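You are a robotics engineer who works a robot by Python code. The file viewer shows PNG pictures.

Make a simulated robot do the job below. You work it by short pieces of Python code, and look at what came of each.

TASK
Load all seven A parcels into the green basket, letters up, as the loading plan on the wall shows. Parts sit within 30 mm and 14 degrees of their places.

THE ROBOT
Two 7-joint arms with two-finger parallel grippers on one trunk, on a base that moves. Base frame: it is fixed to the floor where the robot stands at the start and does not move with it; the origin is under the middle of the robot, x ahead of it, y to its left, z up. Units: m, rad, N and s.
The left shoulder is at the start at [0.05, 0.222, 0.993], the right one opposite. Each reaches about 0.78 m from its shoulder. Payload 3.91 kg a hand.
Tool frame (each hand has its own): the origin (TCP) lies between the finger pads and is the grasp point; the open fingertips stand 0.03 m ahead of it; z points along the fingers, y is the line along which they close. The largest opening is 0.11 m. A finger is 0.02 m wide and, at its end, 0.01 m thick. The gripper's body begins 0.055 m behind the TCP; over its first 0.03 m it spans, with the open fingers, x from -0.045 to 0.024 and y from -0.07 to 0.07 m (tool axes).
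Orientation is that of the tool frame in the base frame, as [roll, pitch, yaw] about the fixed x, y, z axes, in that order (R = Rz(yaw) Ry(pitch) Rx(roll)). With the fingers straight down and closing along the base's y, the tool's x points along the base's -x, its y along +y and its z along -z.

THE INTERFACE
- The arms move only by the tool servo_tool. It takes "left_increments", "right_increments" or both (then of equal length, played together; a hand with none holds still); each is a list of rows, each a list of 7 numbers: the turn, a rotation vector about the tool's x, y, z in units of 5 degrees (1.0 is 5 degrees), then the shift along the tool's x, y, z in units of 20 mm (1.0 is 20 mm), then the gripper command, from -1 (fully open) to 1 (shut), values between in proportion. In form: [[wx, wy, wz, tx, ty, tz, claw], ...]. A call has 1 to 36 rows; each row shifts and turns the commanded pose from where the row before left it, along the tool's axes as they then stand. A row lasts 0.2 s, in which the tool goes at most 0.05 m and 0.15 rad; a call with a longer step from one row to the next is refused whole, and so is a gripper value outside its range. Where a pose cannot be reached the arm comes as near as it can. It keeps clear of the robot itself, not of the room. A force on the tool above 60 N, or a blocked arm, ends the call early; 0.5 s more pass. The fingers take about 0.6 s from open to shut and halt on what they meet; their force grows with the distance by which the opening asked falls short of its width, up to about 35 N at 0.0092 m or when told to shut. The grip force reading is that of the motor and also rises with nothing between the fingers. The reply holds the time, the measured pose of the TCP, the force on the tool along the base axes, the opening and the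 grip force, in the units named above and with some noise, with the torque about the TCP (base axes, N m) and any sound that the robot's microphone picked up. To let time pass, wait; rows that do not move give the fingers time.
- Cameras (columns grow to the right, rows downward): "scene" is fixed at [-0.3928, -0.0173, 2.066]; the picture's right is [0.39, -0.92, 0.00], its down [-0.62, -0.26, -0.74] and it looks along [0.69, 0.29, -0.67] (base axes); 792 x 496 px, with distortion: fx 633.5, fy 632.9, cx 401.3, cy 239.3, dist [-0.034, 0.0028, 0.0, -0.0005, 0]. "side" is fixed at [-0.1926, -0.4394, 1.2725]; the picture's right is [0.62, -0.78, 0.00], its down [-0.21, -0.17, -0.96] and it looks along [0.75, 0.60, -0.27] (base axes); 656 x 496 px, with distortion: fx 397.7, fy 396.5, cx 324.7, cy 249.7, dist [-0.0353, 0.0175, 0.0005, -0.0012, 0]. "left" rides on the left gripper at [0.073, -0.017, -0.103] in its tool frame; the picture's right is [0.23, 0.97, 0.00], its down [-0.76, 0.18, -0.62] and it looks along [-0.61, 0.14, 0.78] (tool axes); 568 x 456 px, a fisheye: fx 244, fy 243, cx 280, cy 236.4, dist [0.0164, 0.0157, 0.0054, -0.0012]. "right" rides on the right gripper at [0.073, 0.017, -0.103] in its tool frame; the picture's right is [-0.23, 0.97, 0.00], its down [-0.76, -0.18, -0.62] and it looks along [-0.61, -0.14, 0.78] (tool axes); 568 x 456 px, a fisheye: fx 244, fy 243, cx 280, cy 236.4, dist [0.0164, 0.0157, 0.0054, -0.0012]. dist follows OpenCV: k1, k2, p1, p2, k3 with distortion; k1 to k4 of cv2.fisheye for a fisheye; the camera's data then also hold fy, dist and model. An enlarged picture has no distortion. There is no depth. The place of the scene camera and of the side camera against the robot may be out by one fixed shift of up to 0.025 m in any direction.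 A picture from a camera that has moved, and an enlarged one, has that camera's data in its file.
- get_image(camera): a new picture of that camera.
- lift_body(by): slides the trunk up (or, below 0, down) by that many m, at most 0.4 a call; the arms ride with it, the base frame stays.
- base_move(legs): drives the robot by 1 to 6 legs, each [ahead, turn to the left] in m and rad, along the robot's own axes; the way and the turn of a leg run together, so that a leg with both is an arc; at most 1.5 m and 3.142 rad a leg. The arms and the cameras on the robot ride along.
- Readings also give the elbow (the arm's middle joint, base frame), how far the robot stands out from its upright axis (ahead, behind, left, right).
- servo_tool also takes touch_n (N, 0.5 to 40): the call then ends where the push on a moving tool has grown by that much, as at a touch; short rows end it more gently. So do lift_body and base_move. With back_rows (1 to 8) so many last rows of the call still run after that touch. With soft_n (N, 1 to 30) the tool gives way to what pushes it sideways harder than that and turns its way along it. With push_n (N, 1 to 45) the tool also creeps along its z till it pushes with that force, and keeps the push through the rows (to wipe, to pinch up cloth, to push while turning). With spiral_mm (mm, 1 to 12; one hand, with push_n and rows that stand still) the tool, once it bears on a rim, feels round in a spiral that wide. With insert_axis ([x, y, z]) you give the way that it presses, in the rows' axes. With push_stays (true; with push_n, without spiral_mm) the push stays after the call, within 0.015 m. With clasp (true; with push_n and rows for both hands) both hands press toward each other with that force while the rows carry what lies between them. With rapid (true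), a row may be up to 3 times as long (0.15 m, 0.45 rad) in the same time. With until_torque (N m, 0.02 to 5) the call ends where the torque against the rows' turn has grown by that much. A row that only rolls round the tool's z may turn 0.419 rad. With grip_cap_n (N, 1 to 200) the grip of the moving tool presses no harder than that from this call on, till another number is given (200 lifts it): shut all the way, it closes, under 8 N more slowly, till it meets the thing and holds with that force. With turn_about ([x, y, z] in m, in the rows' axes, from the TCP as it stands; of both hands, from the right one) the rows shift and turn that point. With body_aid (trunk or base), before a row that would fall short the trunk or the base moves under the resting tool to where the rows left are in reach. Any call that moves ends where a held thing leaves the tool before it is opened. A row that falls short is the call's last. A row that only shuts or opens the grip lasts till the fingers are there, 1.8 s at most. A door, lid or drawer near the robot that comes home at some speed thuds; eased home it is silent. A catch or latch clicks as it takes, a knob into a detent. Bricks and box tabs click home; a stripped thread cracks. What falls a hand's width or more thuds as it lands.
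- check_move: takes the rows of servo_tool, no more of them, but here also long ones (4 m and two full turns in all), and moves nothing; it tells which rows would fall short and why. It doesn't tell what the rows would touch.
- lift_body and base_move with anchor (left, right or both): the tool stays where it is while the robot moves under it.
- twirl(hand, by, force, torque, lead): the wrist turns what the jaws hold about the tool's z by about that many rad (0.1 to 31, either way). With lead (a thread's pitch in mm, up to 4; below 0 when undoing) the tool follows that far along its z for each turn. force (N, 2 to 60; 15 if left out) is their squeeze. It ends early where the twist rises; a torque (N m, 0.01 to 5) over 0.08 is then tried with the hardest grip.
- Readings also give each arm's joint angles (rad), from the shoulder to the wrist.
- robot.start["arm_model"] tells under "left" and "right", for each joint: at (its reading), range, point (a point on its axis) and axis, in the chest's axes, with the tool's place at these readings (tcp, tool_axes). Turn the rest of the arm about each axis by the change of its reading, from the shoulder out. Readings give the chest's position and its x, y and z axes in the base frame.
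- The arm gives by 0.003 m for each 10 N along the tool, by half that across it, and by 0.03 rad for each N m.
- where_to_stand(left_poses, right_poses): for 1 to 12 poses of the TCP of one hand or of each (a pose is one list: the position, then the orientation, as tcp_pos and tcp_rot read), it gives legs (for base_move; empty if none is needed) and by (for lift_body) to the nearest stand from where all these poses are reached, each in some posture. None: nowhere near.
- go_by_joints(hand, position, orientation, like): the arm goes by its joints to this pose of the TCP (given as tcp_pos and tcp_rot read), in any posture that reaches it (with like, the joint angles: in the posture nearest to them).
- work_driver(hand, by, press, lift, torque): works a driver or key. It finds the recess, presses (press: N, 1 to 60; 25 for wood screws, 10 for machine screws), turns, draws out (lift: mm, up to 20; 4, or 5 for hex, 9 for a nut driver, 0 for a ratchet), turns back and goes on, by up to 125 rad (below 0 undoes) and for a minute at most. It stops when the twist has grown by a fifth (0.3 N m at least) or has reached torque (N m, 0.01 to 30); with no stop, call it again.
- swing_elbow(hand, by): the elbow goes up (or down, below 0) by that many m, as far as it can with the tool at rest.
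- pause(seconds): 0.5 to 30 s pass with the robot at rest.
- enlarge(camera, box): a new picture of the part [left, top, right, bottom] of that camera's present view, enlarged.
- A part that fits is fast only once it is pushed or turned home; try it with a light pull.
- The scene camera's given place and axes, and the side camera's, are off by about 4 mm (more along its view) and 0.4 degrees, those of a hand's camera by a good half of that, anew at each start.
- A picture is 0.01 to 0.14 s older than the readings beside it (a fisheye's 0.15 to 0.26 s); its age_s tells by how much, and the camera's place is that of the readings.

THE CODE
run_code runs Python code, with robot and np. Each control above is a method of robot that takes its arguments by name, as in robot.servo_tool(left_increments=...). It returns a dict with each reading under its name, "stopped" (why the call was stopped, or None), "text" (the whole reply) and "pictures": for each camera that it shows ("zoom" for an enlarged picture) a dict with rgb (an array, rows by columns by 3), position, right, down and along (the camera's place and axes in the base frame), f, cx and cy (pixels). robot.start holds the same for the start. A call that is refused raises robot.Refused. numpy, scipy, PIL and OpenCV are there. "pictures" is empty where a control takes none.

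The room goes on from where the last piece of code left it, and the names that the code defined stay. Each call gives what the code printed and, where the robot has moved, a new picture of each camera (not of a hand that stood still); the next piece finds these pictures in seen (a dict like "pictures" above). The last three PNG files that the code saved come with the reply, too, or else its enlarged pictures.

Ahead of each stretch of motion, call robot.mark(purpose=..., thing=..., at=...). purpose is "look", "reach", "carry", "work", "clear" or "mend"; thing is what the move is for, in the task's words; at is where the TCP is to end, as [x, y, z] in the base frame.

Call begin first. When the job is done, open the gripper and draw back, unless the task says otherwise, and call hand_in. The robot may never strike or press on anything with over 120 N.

Request:
begin()

```text
The code runs in /workdir/runs/start0.
time: 0.0
left_tcp_pos: [0.3428, 0.3152, 1.0568]
left_tcp_rot: [3.141, 0.001, -3.14]
left_force: [0.8, -0.2, 0.1]
left_torque: [0.02, 0.0, 0.06]
left_finger_gap: 0.1098
left_gripper_force: 0.0
left_joint angles: [-0.124, 2.262, 0.557, 1.789, 2.334, -1.726, 0.525]
left_elbow: [0.0916, 0.4451, 1.1863]
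right_tcp_pos: [0.479, -0.0236, 1.0272]
right_tcp_rot: [-3.141, 0.0, 3.142]
right_force: [-0.2, -0.5, 0.5]
right_torque: [-0.01, 0.01, 0.02]
right_finger_gap: 0.1099
right_gripper_force: 0.1
right_joint angles: [1.888, 0.113, -1.269, 1.08, -1.433, 2.011, -2.096]
right_elbow: [0.3296, -0.2364, 1.0947]
trunk travel left (down, up): [-0.235, 0.247]
robot x, y, heading: [-0.004, 0.0008, -0.003]
stands out: [0.525, 0.293, 0.519, 0.308]
chest position: [0.0001, -0.0005, 0.9936]
chest axes: [[1.0, 0.0, 0.0], [0.0, 1.0, 0.0], [0.0, 0.0, 1.0]]
at 0 s; pictures: scene, right, left, side
```

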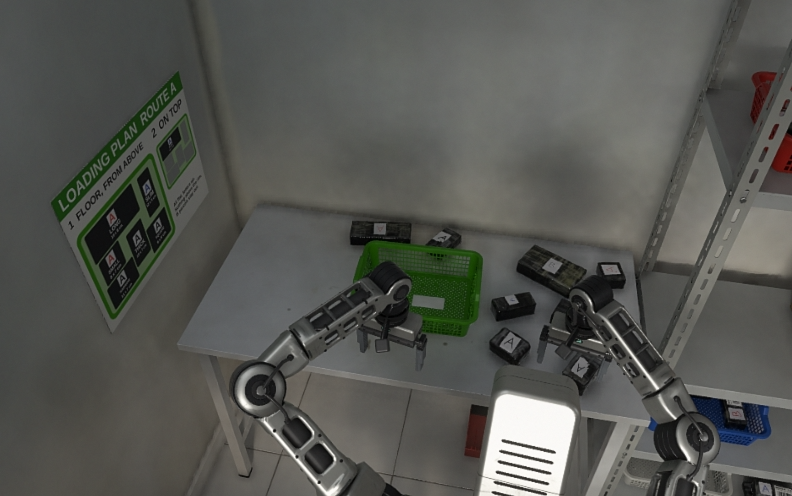

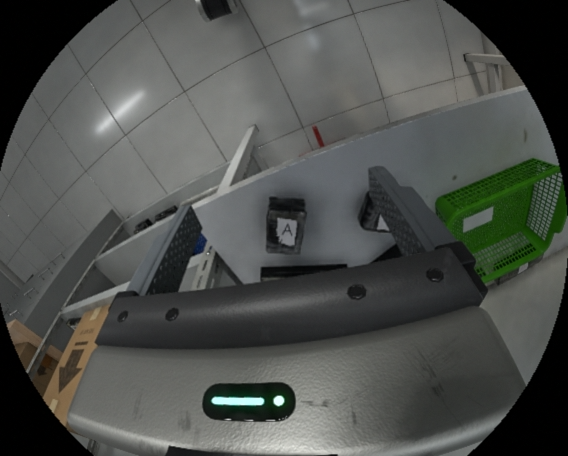

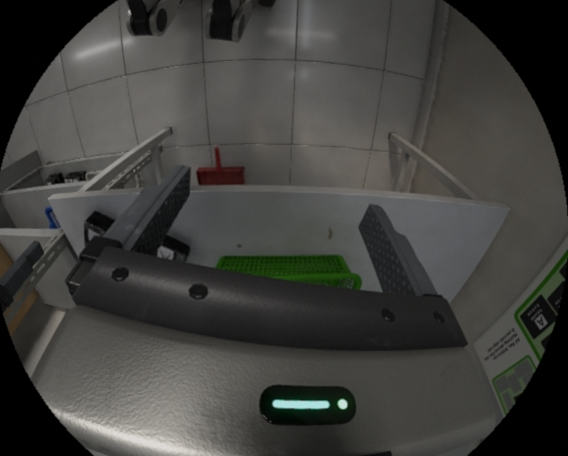

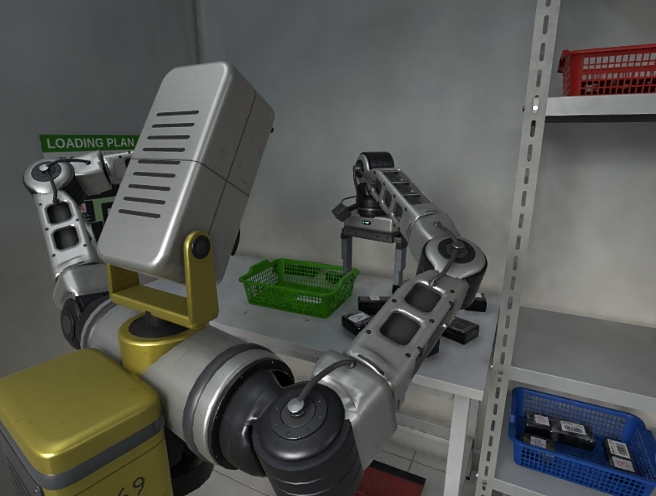

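```python
print({k:(v if k not in('pictures','arm_model') else '...') for k,v in robot.start.items()})
print(robot.start['arm_model'])
r=robot.enlarge(camera='scene',box=[40,60,220,340])
print({k:(v if k!='rgb' else v.shape) for k,v in r['pictures']['zoom'].items()})
zp=r['pictures']['zoom']
r=robot.enlarge(camera='scene',box=[330,200,500,350]);z1=r['pictures']['zoom']
r=robot.enlarge(camera='scene',box=[470,225,650,410]);z2=r['pictures']['zoom']
```

```text
{'stopped': None, 'text': 'time: 0.0\nleft_tcp_pos: [0.3428, 0.3152, 1.0568]\nleft_tcp_rot: [3.141, 0.001, -3.14]\nleft_force: [0.8, -0.2, 0.1]\nleft_torque: [0.02, 0.0, 0.06]\nleft_finger_gap: 0.1098\nleft_gripper_force: 0.0\nleft_joint angles: [-0.124, 2.262, 0.557, 1.789, 2.334, -1.726, 0.525]\nleft_elbow: [0.0916, 0.4451, 1.1863]\nright_tcp_pos: [0.479, -0.0236, 1.0272]\nright_tcp_rot: [-3.141, 0.0, 3.142]\nright_force: [-0.2, -0.5, 0.5]\nright_torque: [-0.01, 0.01, 0.02]\nright_finger_gap: 0.1099\nright_gripper_force: 0.1\nright_joint angles: [1.888, 0.113, -1.269, 1.08, -1.433, 2.011, -2.096]\nright_elbow: [0.3296, -0.2364, 1.0947]\ntrunk travel left (down, up): [-0.235, 0.247]\nrobot x, y, heading: [-0.004, 0.0008, -0.003]\nstands out: [0.525, 0.293, 0.519, 0.308]\nchest position: [0.0001, -0.0005, 0.9936]\nchest axes: [[1.0, 0.0, 0.0], [0.0, 1.0, 0.0], [0.0, 0.0, 1.0]]', 'time': 0.0, 'left_tcp_pos': [0.3428, 0.3152, 1.0568], 'left_tcp_rot': [3.141, 0.001, -3.14], 'left_force': [0.8, -0.2, 0.1], 'left_torque': [0.02, 0.0, 0.06], 'left_finger_gap': 0.1098, 'left_gripper_force': 0.0, 'left_joint angles': [-0.124, 2.262, 0.557, 1.789, 2.334, -1.726, 0.525], 'left_elbow': [0.0916, 0.4451, 1.1863], 'right_tcp_pos': [0.479, -0.0236, 1.0272], 'right_tcp_rot': [-3.141, 0.0, 3.142], 'right_force': [-0.2, -0.5, 0.5], 'right_torque':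 [-0.01, 0.01, 0.02], 'right_finger_gap': 0.1099, 'right_gripper_force': 0.1, 'right_joint angles': [1.888, 0.113, -1.269, 1.08, -1.433, 2.011, -2.096], 'right_elbow': [0.3296, -0.2364, 1.0947], 'trunk travel left (down, up)': [-0.235, 0.247], 'robot x, y, heading': [-0.004, 0.0008, -0.003], 'stands out': [0.525, 0.293, 0.519, 0.308], 'chest position': [0.0001, -0.0005, 0.9936], 'chest axes': [[1.0, 0.0, 0.0], [0.0, 1.0, 0.0], [0.0, 0.0, 1.0]], 'pictures': '...', 'arm_model': '...'}
{'left': {'at': [-0.12374, 2.2623, 0.55711, 1.78896, 2.33333, -1.72665, 0.52622], 'range': [[-1.15192, 2.96706], [-0.40143, 2.56563], [-2.56563, 2.56563], [0.03491, 2.51327], [-2.86234, 2.86234], [-2.00713, 2.00713], [-3.00197, 3.00197]], 'point': [[0.05, 0.1578, 0.0], [0.05, 0.2222, 0.0], [0.057, 0.291, 0.0565], [0.0913, 0.4447, 0.1943], [0.1754, 0.4126, 0.2223], [0.3427, 0.3155, 0.2527], [0.3428, 0.3155, 0.1977]], 'axis': [[0.0, -1.0, 0.0], [0.9923, 0.0, -0.1235], [-0.0787, -0.7703, -0.6329], [0.444, 0.5413, -0.714], [-0.8544, 0.4959, -0.1554], [-0.5019, -0.8649, -0.0003], [-0.0003, -0.0002, 1.0]], 'slides': [False, False, False, False, False, False, False], 'tcp': [0.3428, 0.3155, 0.0627], 'tool_axes': [[-1.0, -0.0003, -0.0003], [-0.0003, 1.0, 0.0002], [0.0003, 0.0002, -1.0]]}, 'right': {'at': [1.8881, 0.1138, -1.26885, 1.07949, -1.43326, 2.00992, -2.09666], 'range': [[-1.15192, 2.96706], [-0.40143, 2.56563], [-2.56563, 2.56563], [0.03491, 2.51327], [-2.86234, 2.86234], [-2.00713, 2.00713], [-3.00197, 3.00197]], 'point': [[0.05, -0.1578, 0.0], [0.05, -0.2222, 0.0], [0.1343, -0.2324, 0.0277], [0.3311, -0.2371, 0.0986], [0.3895, -0.1759, 0.1403], [0.4785, -0.0226, 0.2235], [0.4785, -0.0226, 0.1685]], 'axis': [[0.0, -1.0, 0.0], [0.312, 0.0, -0.9501], [0.9439, -0.1136, 0.31], [-0.33, -0.2955,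 0.8966], [0.4544, 0.7828, 0.4252], [-0.8649, 0.502, 0.0], [0.0, 0.0001, -1.0]], 'slides': [False, False, False, False, False, False, False], 'tcp': [0.4785, -0.0226, 0.0335], 'tool_axes': [[-1.0, 0.0, 0.0], [0.0, 1.0, 0.0001], [0.0, 0.0001, -1.0]]}}
{'position': array([-0.3928, -0.0173,  2.066 ]), 'right': array([ 0.3869, -0.9221,  0.    ]), 'down': array([-0.6159, -0.2584, -0.7443]), 'along': array([ 0.6863,  0.288 , -0.6679]), 'f': 1112.2, 'cx': 739.0, 'cy': 319.1, 'age_s': 0.068, 'rgb': (498, 792, 3)}
at 0 s; pictures: 002_zoom.png, 003_zoom.png, 004_zoom.png
```

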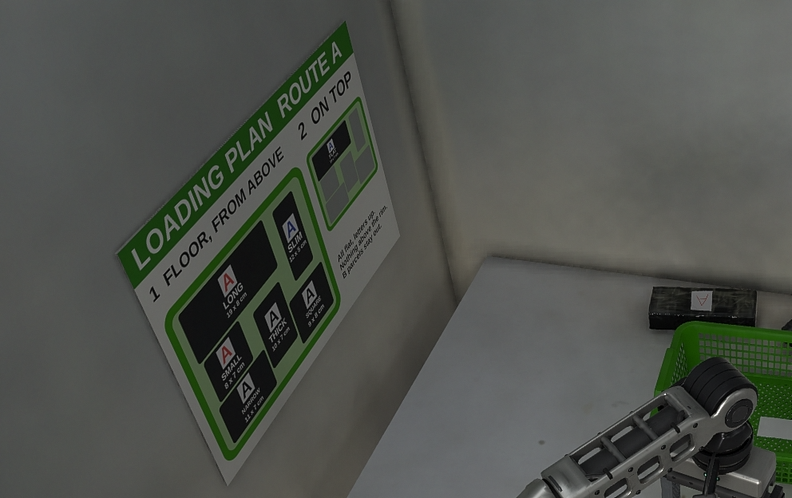

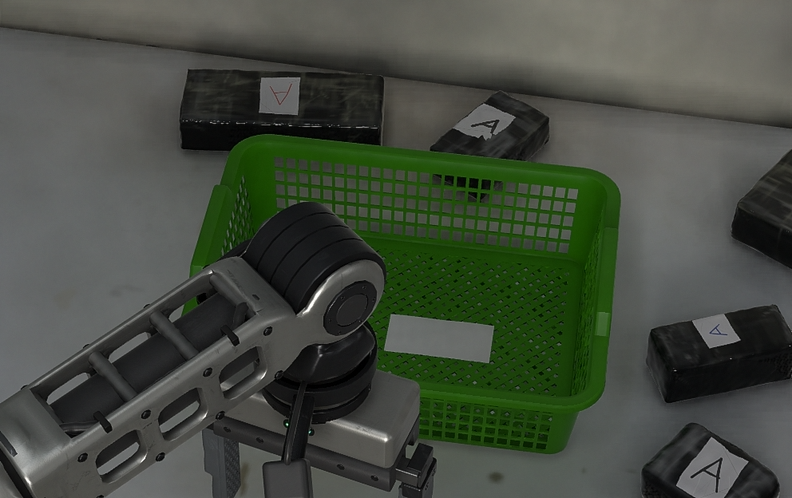

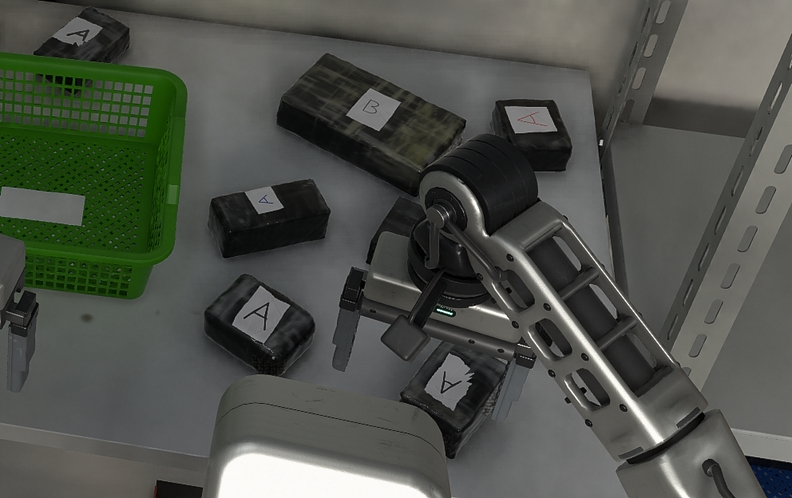

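```python
import cv2
from PIL import Image
def zoom(cam,box):
    return robot.enlarge(camera=cam,box=box)['pictures']['zoom']
def ray(p,u,v):
    if 'dist' in p and p.get('dist') is not None:
        K=np.array([[p['f'],0,p['cx']],[0,p.get('fy',p['f']),p['cy']],[0,0,1]])
        d=np.array(p['dist'],float)
        pt=np.array([[[u,v]]],float)
        if len(d)==4: x,y=cv2.fisheye.undistortPoints(pt,K,d)[0,0]
        else: x,y=cv2.undistortPoints(pt,K,d)[0,0]
    else:
        x=(u-p['cx'])/p['f'];y=(v-p['cy'])/p.get('fy',p['f'])
    d=np.array(p['along'])+x*np.array(p['right'])+y*np.array(p['down'])
    return np.array(p['position']),d/np.linalg.norm(d)
def onz(p,u,v,z):
    o,d=ray(p,u,v); return o+d*(z-o[2])/d[2]
def proj(p,P):
    P=np.atleast_2d(np.array(P,float))-np.array(p['position'])
    c=np.stack([P@np.array(p['right']),P@np.array(p['down']),P@np.array(p['along'])],1)
    K=np.array([[p['f'],0,p['cx']],[0,p.get('fy',p['f']),p['cy']],[0,0,1]])
    if p.get('dist') is not None:
        d=np.array(p['dist'],float)
        if len(d)==4:
            r=np.hypot(c[:,0],c[:,1]); th=np.arctan2(r,c[:,2])
            td=th*(1+d[0]*th**2+d[1]*th**4+d[2]*th**6+d[3]*th**8)
            return np.stack([K[0,0]*td*c[:,0]/np.maximum(r,1e-9)+K[0,2],K[1,1]*td*c[:,1]/np.maximum(r,1e-9)+K[1,2]],1)
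        return cv2.projectPoints(c.reshape(-1,1,3),np.zeros(3),np.zeros(3),K,d)[0].reshape(-1,2)
    return np.stack([K[0,0]*c[:,0]/c[:,2]+K[0,2],K[1,1]*c[:,1]/c[:,2]+K[1,2]],1)
def tri(obs):
    A=np.zeros((3,3));b=np.zeros(3)
    rs=[ray(*o) for o in obs]
    for o,d in rs:
        M=np.eye(3)-np.outer(d,d);A+=M;b+=M@o
    P=np.linalg.solve(A,b)
    return P,[np.linalg.norm(np.cross(P-o,d)) for o,d in rs]
def save(name,a): Image.fromarray(np.ascontiguousarray(a)).save(name)
print({k:(v if k!='rgb' else v.shape) for k,v in robot.start['pictures']['left'].items()})
za=zoom('scene',[60,140,190,320])
zb=zoom('scene',[130,110,215,230])
zc=zoom('scene',[70,200,190,320])
zd=zoom('scene',[70,140,190,260])
for z in (za,zb,zc,zd): print(z['f'],z['cx'],z['cy'])
src=np.float32([[113,252],[346,20],[400,237],[227,485]])
dst=np.float32([[0,0],[1400,0],[1400,950],[0,950]])
H=cv2.getPerspectiveTransform(src,dst)
def Kof(p): return np.array([[p['f'],0,p['cx']],[0,p['f'],p['cy']],[0,0,1]])
out=cv2.warpPerspective(zp['rgb'],H,(1400,950),flags=cv2.INTER_CUBIC)
for z in (za,zd,zc,zb):
    Hz=H@Kof(zp)@np.linalg.inv(Kof(z))
    w=cv2.warpPerspective(z['rgb'],Hz,(1400,950),flags=cv2.INTER_CUBIC)
    m=cv2.warpPerspective(np.ones(z['rgb'].shape[:2],np.uint8),Hz,(1400,950),flags=cv2.INTER_NEAREST)
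    m=cv2.erode(m,np.ones((7,7),np.uint8))>0
    out[m]=w[m]
save('plan.png',np.clip(out*1.6,0,255).astype(np.uint8))
```

```text
{'position': array([0.2705, 0.299 , 1.1588]), 'right': array([-0.2278,  0.9737,  0.001 ]), 'down': array([0.7607, 0.1773, 0.6243]), 'along': array([ 0.6078,  0.143 , -0.7811]), 'f': 244.0, 'cx': 280.0, 'cy': 236.4, 'fy': 243.0, 'dist': array([ 0.0164,  0.0157,  0.0054, -0.0012]), 'model': 'fisheye', 'age_s': 0.218, 'rgb': (456, 568, 3)}
1734.3 1152.5 274.8
2607.5 1342.3 536.5
2603.9 1518.4 163.2
2603.9 1518.6 412.3
at 0 s; pictures: plan.png
```

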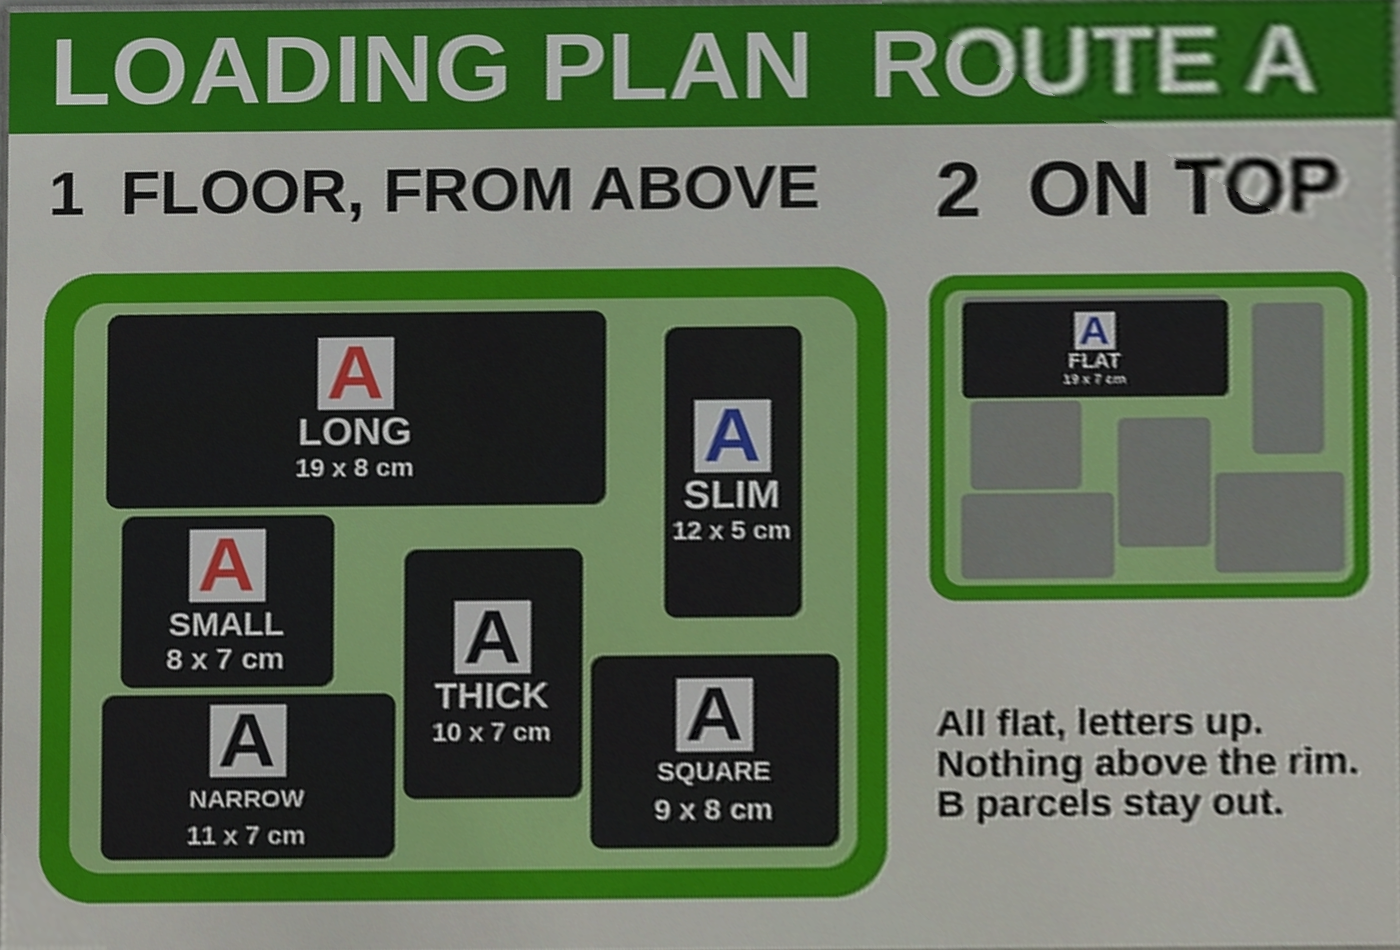

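```python
# plan true aspect
for pt in [(10,13),(1392,-4),(1395,118),(9,133),(42,275),(886,266),(888,893),(38,903)]:
    q=np.linalg.inv(H)@np.array([*pt,1.]);q=q[:2]/q[2]
    o,d=ray(zp,*q); print(pt,o+d*(1.1-o[1])/d[1])
s1=zoom('side',[225,235,375,335])
s2=zoom('side',[330,270,500,380])
r1=zoom('right',[220,150,440,320])
```

```text
(10, 13) [0.29796254 1.1        1.21427943]
(1392, -4) [0.77420904 1.1        1.3024871 ]
(1395, 118) [0.7747045  1.1        1.25070101]
(9, 133) [0.29799736 1.1        1.15732322]
(42, 275) [0.31110433 1.1        1.09276466]
(886, 266) [0.61149735 1.1        1.15598237]
(888, 893) [0.61135392 1.1        0.88292844]
(38, 903) [0.31162875 1.1        0.80014514]
at 0 s; pictures: 009_zoom.png, 010_zoom.png, 011_zoom.png
```

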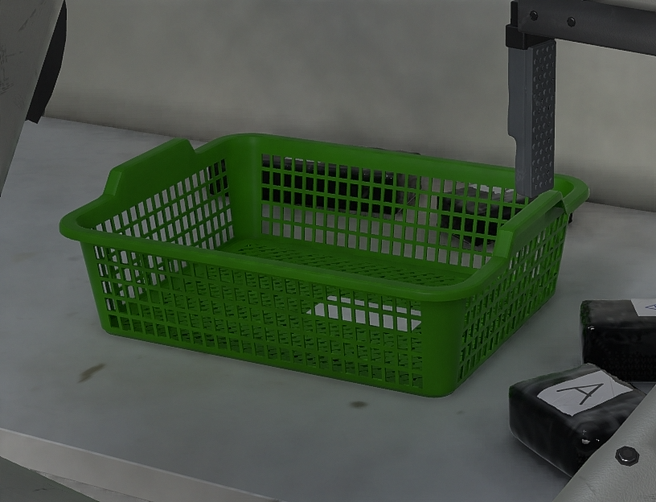

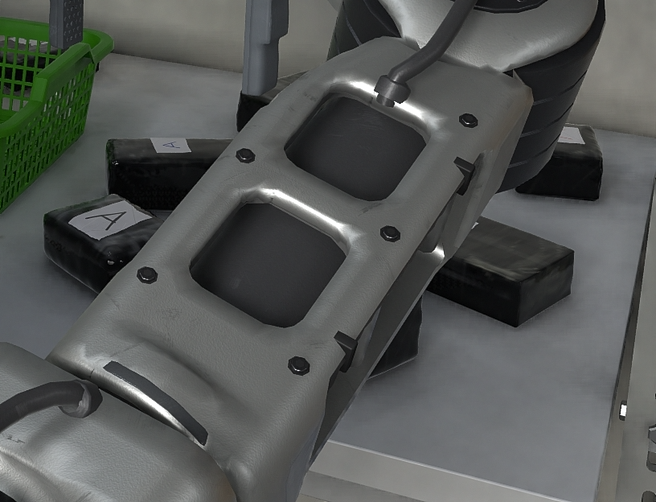

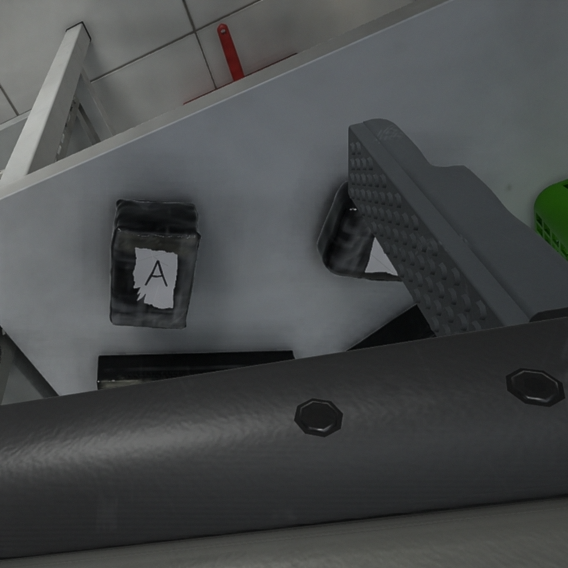

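```python
def bright(a,g=0.6): return (255*(a/255.)**g).astype(np.uint8)
def grid(p,name,g=0.6,scale=1.5,step=50):
    a=cv2.resize(bright(p['rgb'],g),None,fx=scale,fy=scale,interpolation=cv2.INTER_CUBIC)
    h,w=p['rgb'].shape[:2]
    for x in range(0,w,step):
        cv2.line(a,(int(x*scale),0),(int(x*scale),8),(255,255,0),1);cv2.putText(a,str(x),(int(x*scale)+2,20),0,0.4,(255,255,0),1)
    for y in range(0,h,step):
        cv2.line(a,(0,int(y*scale)),(8,int(y*scale)),(255,255,0),1);cv2.putText(a,str(y),(10,int(y*scale)+4),0,0.4,(255,255,0),1)
    save(name,a)
a1=zoom('scene',[480,310,612,400])
a2=zoom('side',[330,285,400,345])
a3=zoom('right',[245,180,335,270])
save('a1.png',bright(a1['rgb']));save('a2.png',bright(a2['rgb']));save('a3.png',bright(a3['rgb']))
```

```text
at 0 s; pictures: a1.png, a2.png, a3.png
```

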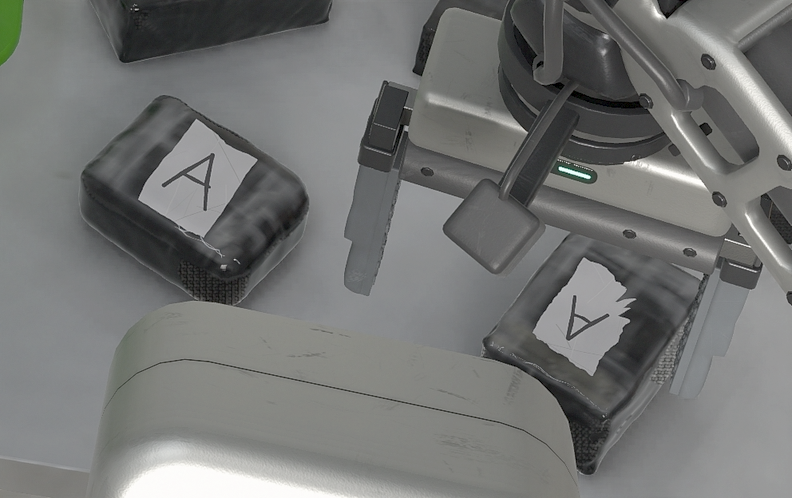

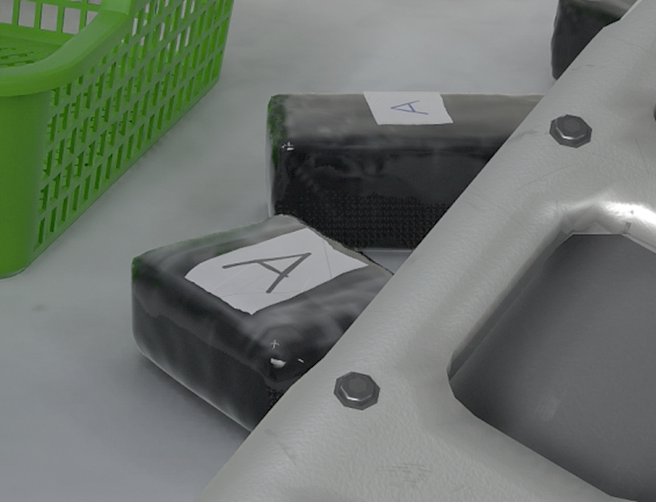

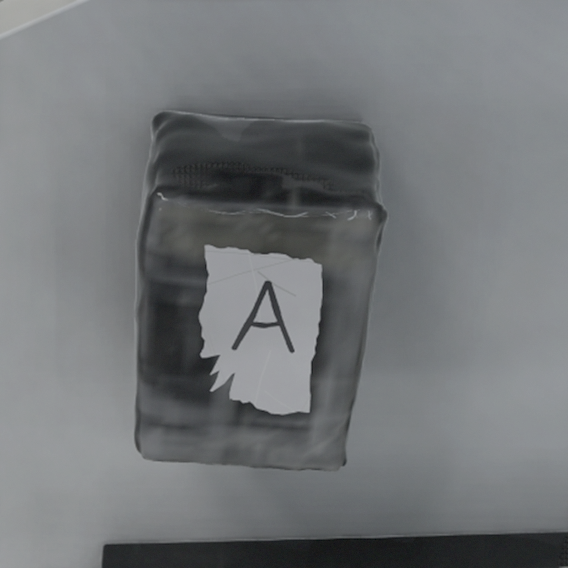

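```python
np.set_printoptions(precision=4,suppress=True)
print('square apex',tri([(a1,213,155),(a2,310,253)]))
print('square footL',tri([(a1,163,185),(a2,223,266)]))
print('square footR',tri([(a1,205,209),(a2,268,292)]))
print('thick apex',tri([(a1,569,339),(a3,268,283)]))
print('thick f',tri([(a1,607,315),(a3,234,349)]))
print('thick f',tri([(a1,575,296),(a3,292,351)]))
t=np.array(robot.start['right_tcp_pos'])
for sy in (1,-1):
    for dx in (-.01,.01):
        for dy in (.055,.065):
            P=t+[dx,sy*dy,-.03]
            print(sy,dx,dy,proj(a1,P),proj(s1,P),proj(s2,P))
b1=zoom('side',[330,215,420,295])
b2=zoom('scene',[340,300,450,385])
b3=zoom('scene',[525,315,615,385])
def ov(p,pts,name):
    a=bright(p['rgb']).copy()
    for q in proj(p,pts): cv2.circle(a,(int(round(q[0])),int(round(q[1]))),2,(255,0,0),-1)
    save(name,a)
def tips(t): return [np.array(t)+[dx,sy*dy,-.03] for sy in(1,-1) for dx in(-.01,.01) for dy in (.055,.065)]
ov(b1,tips(t),'b1.png');ov(b2,tips(robot.start['left_tcp_pos']),'b2.png');ov(b3,tips(t),'b3.png')
```

```text
square apex (array([0.6818, 0.119 , 0.7882]), [np.float64(0.0022793864830416045), np.float64(0.0022793864830414714)])
square footL (array([0.6548, 0.136 , 0.7886]), [np.float64(0.0019187953044354107), np.float64(0.001918795304435415)])
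square footR (array([0.6497, 0.1143, 0.7875]), [np.float64(0.0019359914815598649), np.float64(0.0019359914815600355)])
thick apex (array([ 0.6954, -0.0569,  0.7195]), [np.float64(0.0008603618747712974), np.float64(0.0008603618747712754)])
thick f (array([ 0.7022, -0.0704,  0.7399]), [np.float64(0.0029524284919398396), np.float64(0.0029524284919398274)])
thick f (array([ 0.73  , -0.0552,  0.7117]), [np.float64(0.002501361007844624), np.float64(0.0025013610078445524)])
1 -0.01 0.055 [[358.1257 274.7753]] [[522.1989 189.2886]] [[55.1941 41.8837]]
1 -0.01 0.065 [[332.2844 266.5529]] [[505.8186 185.2563]] [[40.8647 38.3562]]
1 0.01 0.055 [[370.449  235.8995]] [[545.4906 179.2355]] [[75.5696 33.0892]]
1 0.01 0.065 [[344.8467 227.8454]] [[529.2332 175.3412]] [[61.3477 29.6825]]
-1 -0.01 0.055 [[650.0088 367.6487]] [[718.7794 237.6817]] [[227.1624  84.2178]]
-1 -0.01 0.065 [[677.2575 376.3189]] [[738.2892 242.4845]] [[244.2296  88.4193]]
-1 0.01 0.055 [[659.5536 326.847 ]] [[740.2914 225.8981]] [[245.981   73.9096]]
-1 0.01 0.065 [[686.5354 335.335 ]] [[759.5939 230.5218]] [[262.8668  77.9544]]
at 0 s; pictures: b1.png, b2.png, b3.png
```

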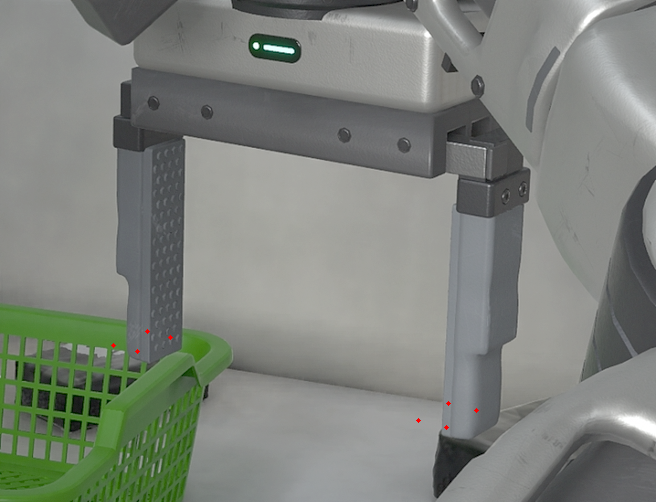

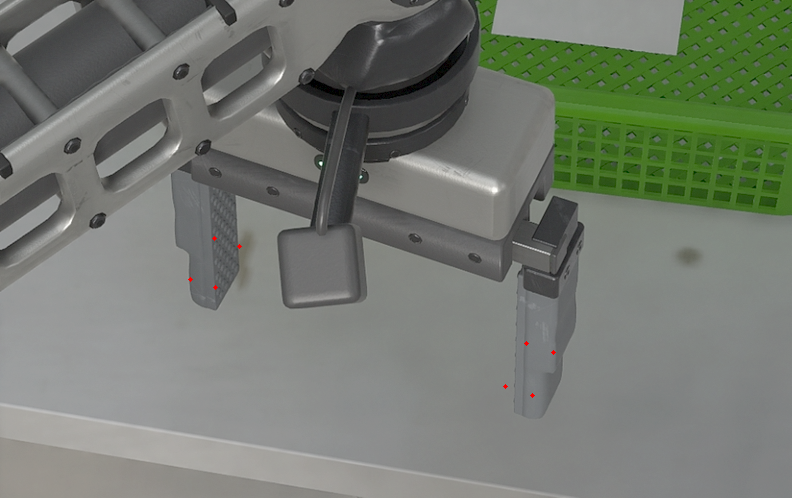

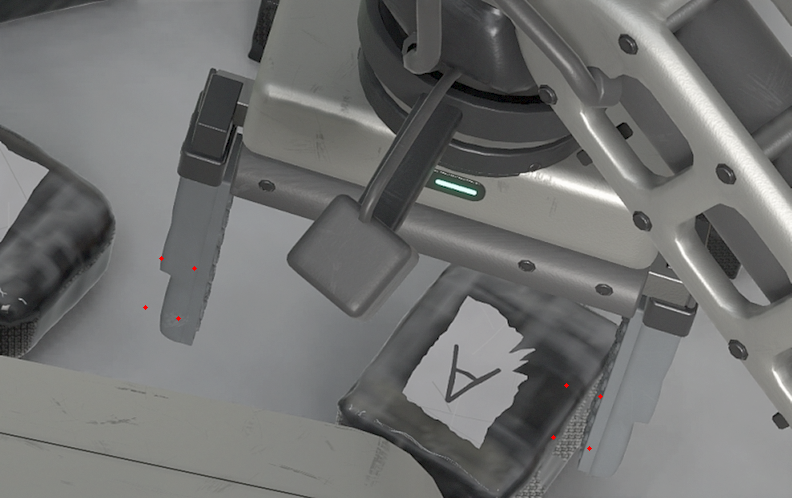

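```python
c1=zoom('left',[200,170,400,310])
c2=zoom('right',[425,110,568,290])
c3=zoom('left',[40,170,210,290])
save('c1.png',bright(c1['rgb']));save('c2.png',bright(c2['rgb']));save('c3.png',bright(c3['rgb']))
```

```text
at 0 s; pictures: c1.png, c2.png, c3.png
```

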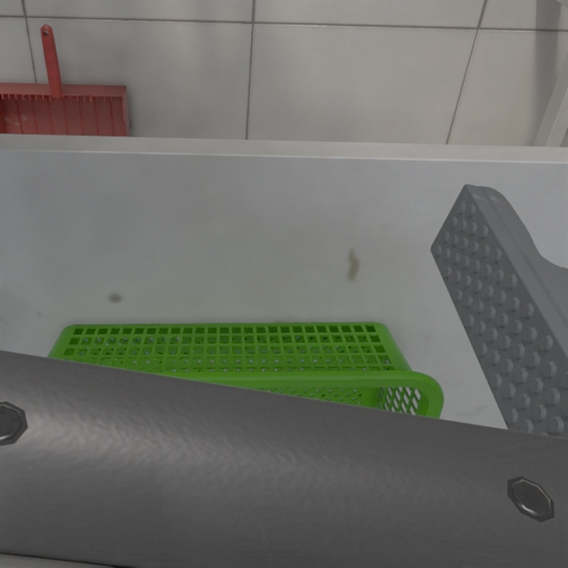

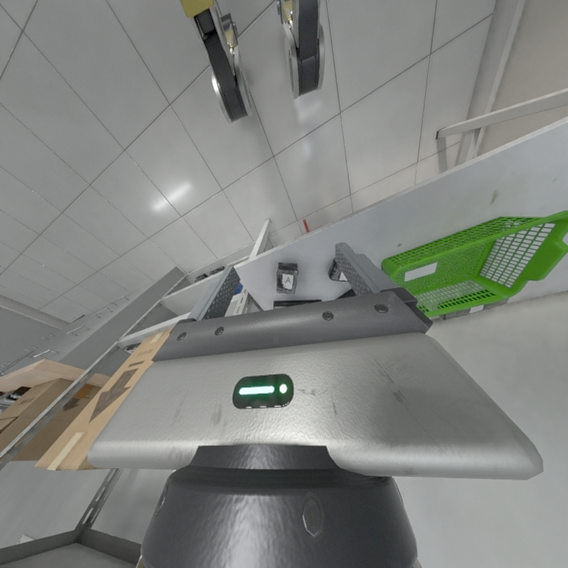

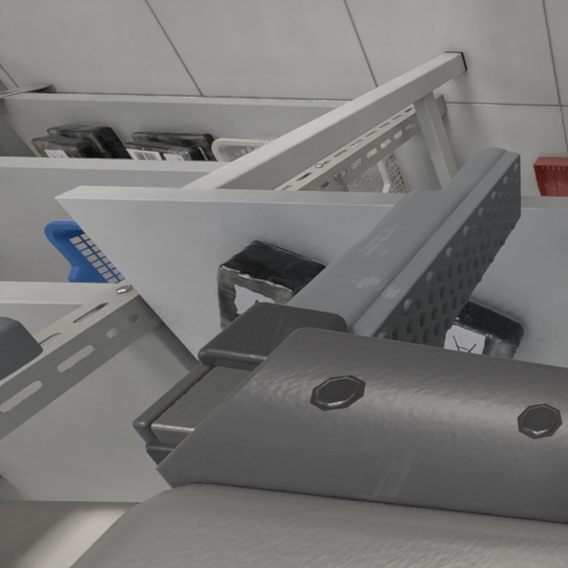

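```python
d1=zoom('scene',[165,270,330,380])
d2=zoom('left',[440,160,540,260])
d3=zoom('scene',[560,360,692,445])
save('d1.png',bright(d1['rgb']));save('d2.png',bright(d2['rgb']));save('d3.png',bright(d3['rgb']))
```

```text
at 0 s; pictures: d1.png, d2.png, d3.png
```

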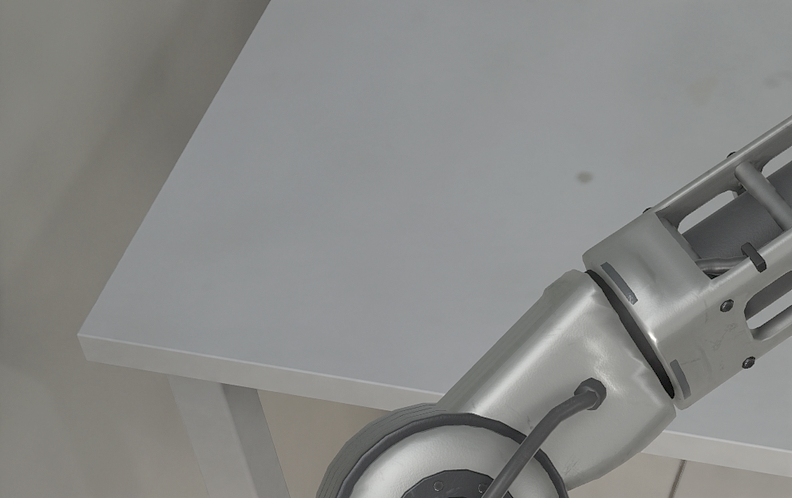

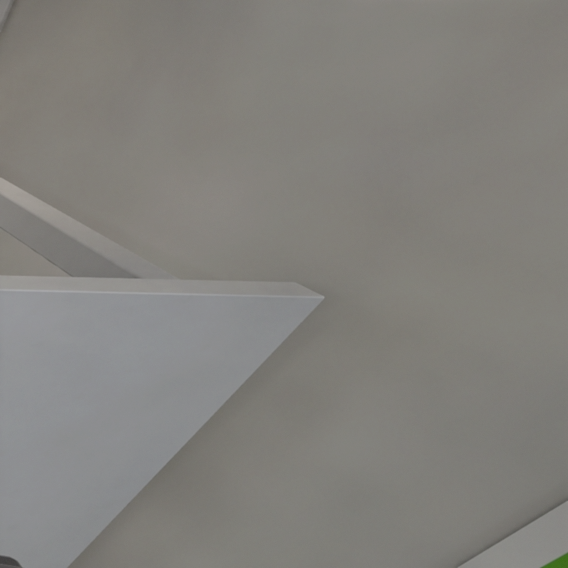

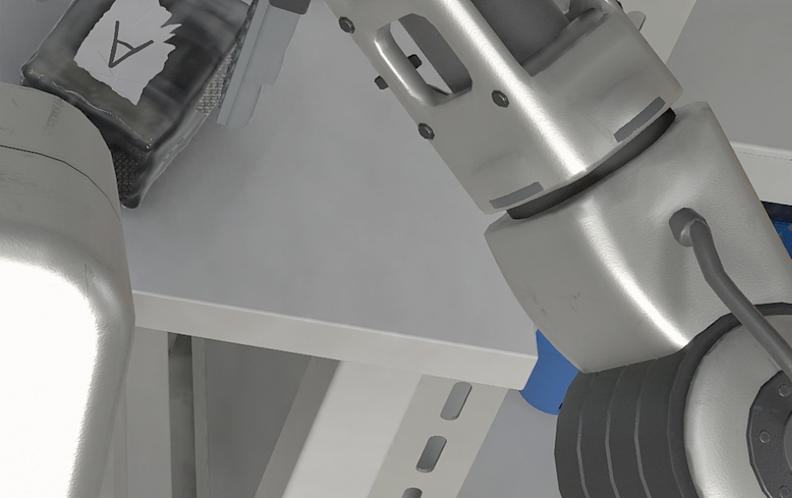

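```python
e1=zoom('side',[400,280,530,420])
e2=zoom('right',[160,160,260,260])
e3=zoom('scene',[370,235,500,350])
save('e1.png',bright(e1['rgb']));save('e2.png',bright(e2['rgb']));save('e3.png',bright(e3['rgb']))
```

```text
at 0 s; pictures: e1.png, e2.png, e3.png
```

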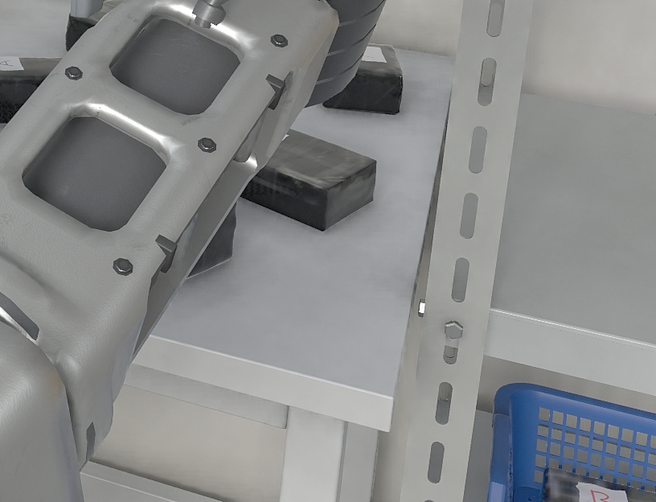

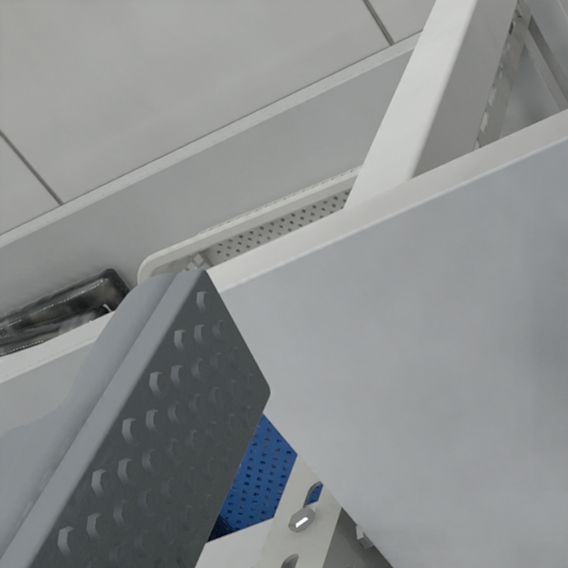

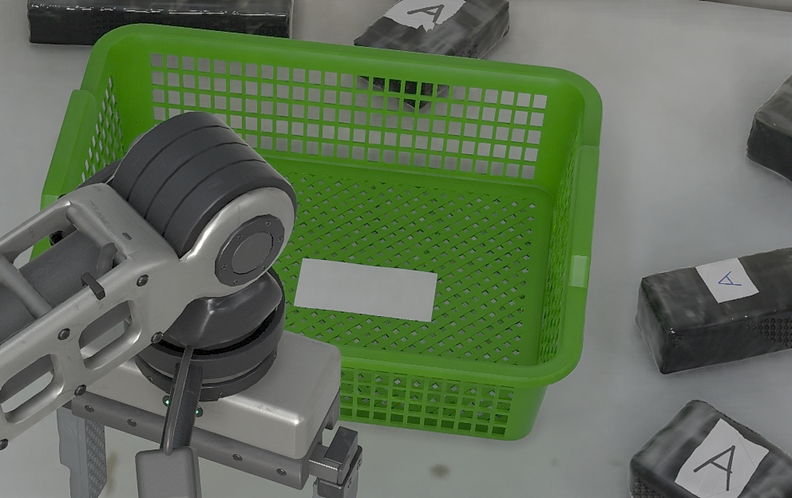

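```python
from scipy.optimize import least_squares
from scipy.spatial.transform import Rotation as Rot
f1=zoom('right',[440,160,540,280]); save('f1.png',bright(f1['rgb']))
pts={
 'cornerNL':[('scene',d1,77,334),('left',d2,325,297)],
 'cornerNR':[('scene',d3,537,358),('left',c3,56,198),('side',e1,393,398),('right',e2,219,293)],
 'stain1':[('scene',e3,439,471),('left',c1,115,298),('side',s1,359,404)],
 'stain2':[('left',c1,353,266),('side',s1,91,373),('scene',b2,244,262)],
 'sqA':[('scene',a1,213,155),('side',a2,310,253)],
 'sqL':[('scene',a1,163,185),('side',a2,223,266),('left',c3,476,345)],
 'sqR':[('scene',a1,205,209),('side',a2,268,292),('left',c3,454,336)],
 'thA':[('scene',a1,569,339),('right',a3,268,283)],
 'th1':[('scene',a1,607,315),('right',a3,234,349)],
 'th2':[('scene',a1,575,296),('right',a3,292,351)],
}
tr=np.array(robot.start['right_tcp_pos']);tl=np.array(robot.start['left_tcp_pos'])
# fingertip corners by the two hand cameras (same gripper)
fix=[('scene',b3,193,345,tr+[-.011,.055,-.03]),('scene',b3,580,471,tr+[-.011,-.055,-.03]),
('scene',b2,217,310,tl+[-.011,.055,-.03]),('scene',b2,514,414,tl+[-.011,-.055,-.03]),
('side',b1,150,363,tr+[-.011,.055,-.03]),('side',b1,443,432,tr+[-.011,-.055,-.03])]
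print('tip L',onz(c1,467,184,tl[2]-.03)-tl,onz(c1,431,249,tl[2]-.03)-tl,onz(c3,520,154,tl[2]-.03)-tl,onz(c3,521,215,tl[2]-.03)-tl)
print('tip R',onz(e2,204,269,tr[2]-.03)-tr,onz(e2,271,392,tr[2]-.03)-tr,onz(r1,349,125,tr[2]-.03)-tr)
cams=['scene','side','left','right']
def corr(p,c):
    q=dict(p);R=Rot.from_rotvec(c[3:]).as_matrix()
    q['position']=np.array(p['position'])+c[:3]
    for k in('right','down','along'): q[k]=R@np.array(p[k])
    return q
names=list(pts)
P0=np.array([tri([o[1:] for o in pts[n]])[0] for n in names])
def angres(p,u,v,P):
    o,d=ray(p,u,v);w=(P-o)/np.linalg.norm(P-o);return w-d
def res(x):
    sh=x[:3];C={c:x[3+6*i:9+6*i].copy() for i,c in enumerate(cams)}
    r=list(sh/.012)
    for c in cams:
        k=1 if c in('scene','side') else .55
        r+=list(C[c][:3]/(.003*k))+list(C[c][3:]/(.005*k))
    for c in('scene','side'): C[c][:3]+=sh
    P=x[27:].reshape(-1,3)
    for n,Pn in zip(names,P):
        for c,p,u,v in pts[n]:
            s=(4 if n=='stain2' else 1.5)/p['f']+.0003
            r+=list(angres(corr(p,C[c]),u,v,Pn)/s)
    for c,p,u,v,Pn in fix: r+=list(angres(corr(p,C[c]),u,v,Pn)/.0013)
    r+=list((P[1:4,2]-P[0,2])/.0005)+list((P[5:7,2]-P[4,2])/.001)+list((P[8:10,2]-P[7,2])/.001)
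    return np.array(r)
sol=least_squares(res,np.r_[np.zeros(27),P0.ravel()],x_scale=.01)
x=sol.x;print(sol.cost,x[:3]);print(x[3:27].reshape(4,6))
sd=np.sqrt(np.diag(np.linalg.inv(sol.jac.T@sol.jac)))
for n,P,s in zip(names,x[27:].reshape(-1,3),sd[27:].reshape(-1,3)):print(n,P,s)
CC={c:x[3+6*i:9+6*i].copy() for i,c in enumerate(cams)}
for c in('scene','side'): CC[c][:3]+=x[:3]
```

```text
tip L [-0.0096  0.0595 -0.03  ] [ 0.0104  0.0594 -0.03  ] [-0.0093 -0.056  -0.03  ] [ 0.0101 -0.0559 -0.03  ]
tip R [-0.0099 -0.0582 -0.03  ] [ 0.0101 -0.0582 -0.03  ] [-0.0103  0.0572 -0.03  ]
37.48700931705207 [ 0.0116  0.01   -0.0046]
[[-0.0005 -0.0033  0.      0.0006 -0.001   0.0009]
 [ 0.0012  0.0039 -0.0003  0.0055  0.001   0.0005]
 [ 0.0003  0.0006 -0.0026 -0.      0.0013 -0.001 ]
 [-0.0029 -0.0026  0.001  -0.0089  0.0001  0.0011]]
cornerNL [0.3603 0.945  0.7466] [0.0025 0.0043 0.0023]
cornerNR [ 0.6012 -0.2333  0.7464] [0.0021 0.0016 0.0023]
stain1 [0.6362 0.2929 0.7467] [0.0024 0.0017 0.0023]
stain2 [0.5565 0.4769 0.7467] [0.0029 0.0028 0.0023]
sqA [0.6852 0.128  0.7923] [0.0025 0.0014 0.0021]
sqL [0.6585 0.1448 0.7925] [0.0023 0.0013 0.0021]
sqR [0.6525 0.123  0.792 ] [0.0023 0.0013 0.0021]
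thA [ 0.5959 -0.045   0.8575] [0.0083 0.0013 0.0108]
th1 [ 0.6131 -0.0568  0.8575] [0.0089 0.0016 0.0108]
th2 [ 0.6167 -0.0435  0.8576] [0.0091 0.0013 0.0109]
at 0 s; pictures: f1.png
```

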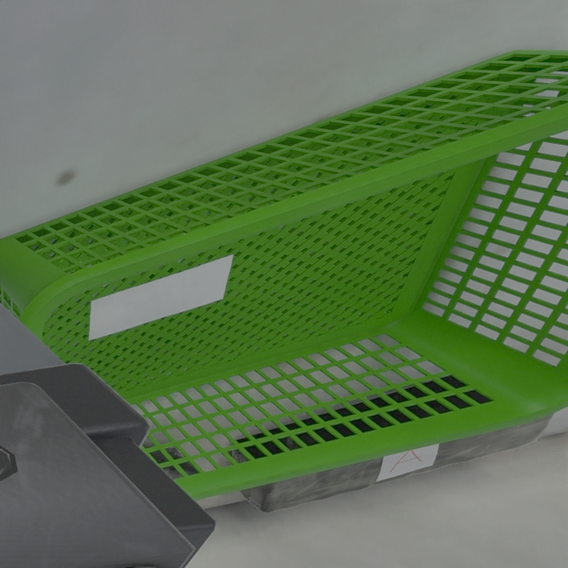

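```python
pts['stain1'].append(('right',f1,66,178))
pts['wFL']=[('scene',e3,302,258),('right',f1,224,299)]
pts['wFR']=[('scene',e3,437,273),('right',f1,89,340)]
pts['longA']=[('scene',z1,281,105),('right',f1,412,450)]
names=list(pts)
P0=np.array([tri([o[1:] for o in pts[n]])[0] for n in names])
sol=least_squares(res,np.r_[np.zeros(27),P0.ravel()],x_scale=.01,loss='soft_l1')
x=sol.x;print(sol.cost,x[:3]);print(x[3:27].reshape(4,6))
sd=np.sqrt(np.diag(np.linalg.inv(sol.jac.T@sol.jac)))
CC={c:x[3+6*i:9+6*i].copy() for i,c in enumerate(cams)}
for c in('scene','side'): CC[c][:3]+=x[:3]
for n,P,s in zip(names,x[27:].reshape(-1,3),sd[27:].reshape(-1,3)):
    print(n,P,s,[(c,(proj(corr(p,CC[c]),P)[0]-[u,v]).round(1)) for c,p,u,v in pts[n]])
for c,p,u,v,P in fix: print(c,proj(corr(p,CC[c]),P)[0]-[u,v])
for p in (a3,r1,e2,f1,c2): print({k:v for k,v in p.items() if k!='rgb'})
```

```text
24.807329617233226 [ 0.0107  0.0109 -0.0039]
[[-0.0003 -0.0017 -0.     -0.0017 -0.0008  0.0005]
 [ 0.0008  0.0027 -0.0002  0.0037  0.0001  0.0006]
 [-0.0001 -0.0001 -0.0034 -0.0009  0.0011 -0.0008]
 [-0.0016 -0.0007  0.0004 -0.0055  0.0001 -0.0002]]
cornerNL [0.3587 0.9419 0.7478] [0.0025 0.0048 0.0026] [('scene', array([-1. ,  0.2])), ('left', array([-3.7, -0.2]))]
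cornerNR [ 0.6015 -0.2348  0.7476] [0.0025 0.0025 0.0026] [('scene', array([-7.1,  1.1])), ('left', array([ 1.1, -0.6])), ('side', array([-2.6, -0.3])), ('right', array([-18.2,  10.1]))]
stain1 [0.6341 0.2915 0.7478] [0.0025 0.0018 0.0026] [('scene', array([0.4, 0.6])), ('left', array([ 0.4, -0.1])), ('side', array([-0.5,  0.9])), ('right', array([0.1, 1.6]))]
stain2 [0.5547 0.4751 0.7478] [0.003  0.003  0.0026] [('left', array([-1.5, -1.2])), ('side', array([-0.7,  0.5])), ('scene', array([-0.7, -1.6]))]
sqA [0.6843 0.1271 0.7926] [0.0028 0.0016 0.0023] [('scene', array([-0.4,  0.1])), ('side', array([ 0.2, -0.3]))]
sqL [0.6577 0.1439 0.7929] [0.0025 0.0015 0.0024] [('scene', array([-1.1,  0.4])), ('side', array([ 1. , -0.3])), ('left', array([ 0.6, -0.5]))]
sqR [0.6517 0.1221 0.7924] [0.0025 0.0014 0.0023] [('scene', array([-0.8,  1.1])), ('side', array([ 0.4, -1.2])), ('left', array([-0.3,  0.3]))]
thA [ 0.6154 -0.0459  0.8314] [0.0104 0.0017 0.014 ] [('scene', array([ 1.9, -3.7])), ('right', array([ 0.1, -0.9]))]
th1 [ 0.6339 -0.0587  0.8314] [0.0112 0.002  0.014 ] [('scene', array([ 1.7, -2.5])), ('right', array([ 0.2, -0.9]))]
th2 [ 0.6379 -0.0443  0.8314] [0.0114 0.0016 0.014 ] [('scene', array([ 2.2, -1. ])), ('right', array([ 0.4, -0.6]))]
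wFL [0.7619 0.4332 0.7523] [0.005  0.0036 0.0055] [('scene', array([-0.1, -0. ])), ('right', array([-0.1, -0.1]))]
wFR [0.7846 0.3478 0.7508] [0.0057 0.0034 0.0059] [('scene', array([-0.3,  0.4])), ('right', array([-0.1,  0.4]))]
longA [0.9315 0.6105 0.7917] [0.0068 0.0052 0.0059] [('scene', array([-0., -0.])), ('right', array([-0.1, -0.1]))]
scene [3.2031 5.6071]
scene [-4.5518  1.522 ]
scene [3.3152 2.4608]
scene [-1.2718 -0.8488]
side [ 2.0904 -1.1213]
side [-2.028   0.4512]
{'position': array([ 0.405 , -0.0062,  1.1306]), 'right': array([ 0.2268,  0.9739, -0.0009]), 'down': array([ 0.7619, -0.1768,  0.6231]), 'along': array([ 0.6067, -0.142 , -0.7822]), 'f': 1487.4, 'cx': 219.5, 'cy': 357.2, 'age_s': 0.242}
{'position': array([ 0.405 , -0.0062,  1.1306]), 'right': array([ 0.2268,  0.9739, -0.0009]), 'down': array([ 0.7619, -0.1768,  0.6231]), 'along': array([ 0.6067, -0.142 , -0.7822]), 'f': 537.3, 'cx': 140.4, 'cy': 287.9, 'age_s': 0.242}
{'position': array([ 0.405 , -0.0062,  1.1306]), 'right': array([ 0.2268,  0.9739, -0.0009]), 'down': array([ 0.7619, -0.1768,  0.6231]), 'along': array([ 0.6067, -0.142 , -0.7822]), 'f': 1211.4, 'cx': 667.7, 'cy': 433.3, 'age_s': 0.242}
{'position': array([ 0.405 , -0.0062,  1.1306]), 'right': array([ 0.2268,  0.9739, -0.0009]), 'down': array([ 0.7619, -0.1768,  0.6231]), 'along': array([ 0.6067, -0.142 , -0.7822]), 'f': 588.0, 'cx': -447.1, 'cy': 350.7, 'age_s': 0.242}
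{'position': array([ 0.405 , -0.0062,  1.1306]), 'right': array([ 0.2268,  0.9739, -0.0009]), 'down': array([ 0.7619, -0.1768,  0.6231]), 'along': array([ 0.6067, -0.142 , -0.7822]), 'f': 132.4, 'cx': 283.8, 'cy': 283.8, 'age_s': 0.242}
at 0 s; pictures: none, as the robot has not moved
```

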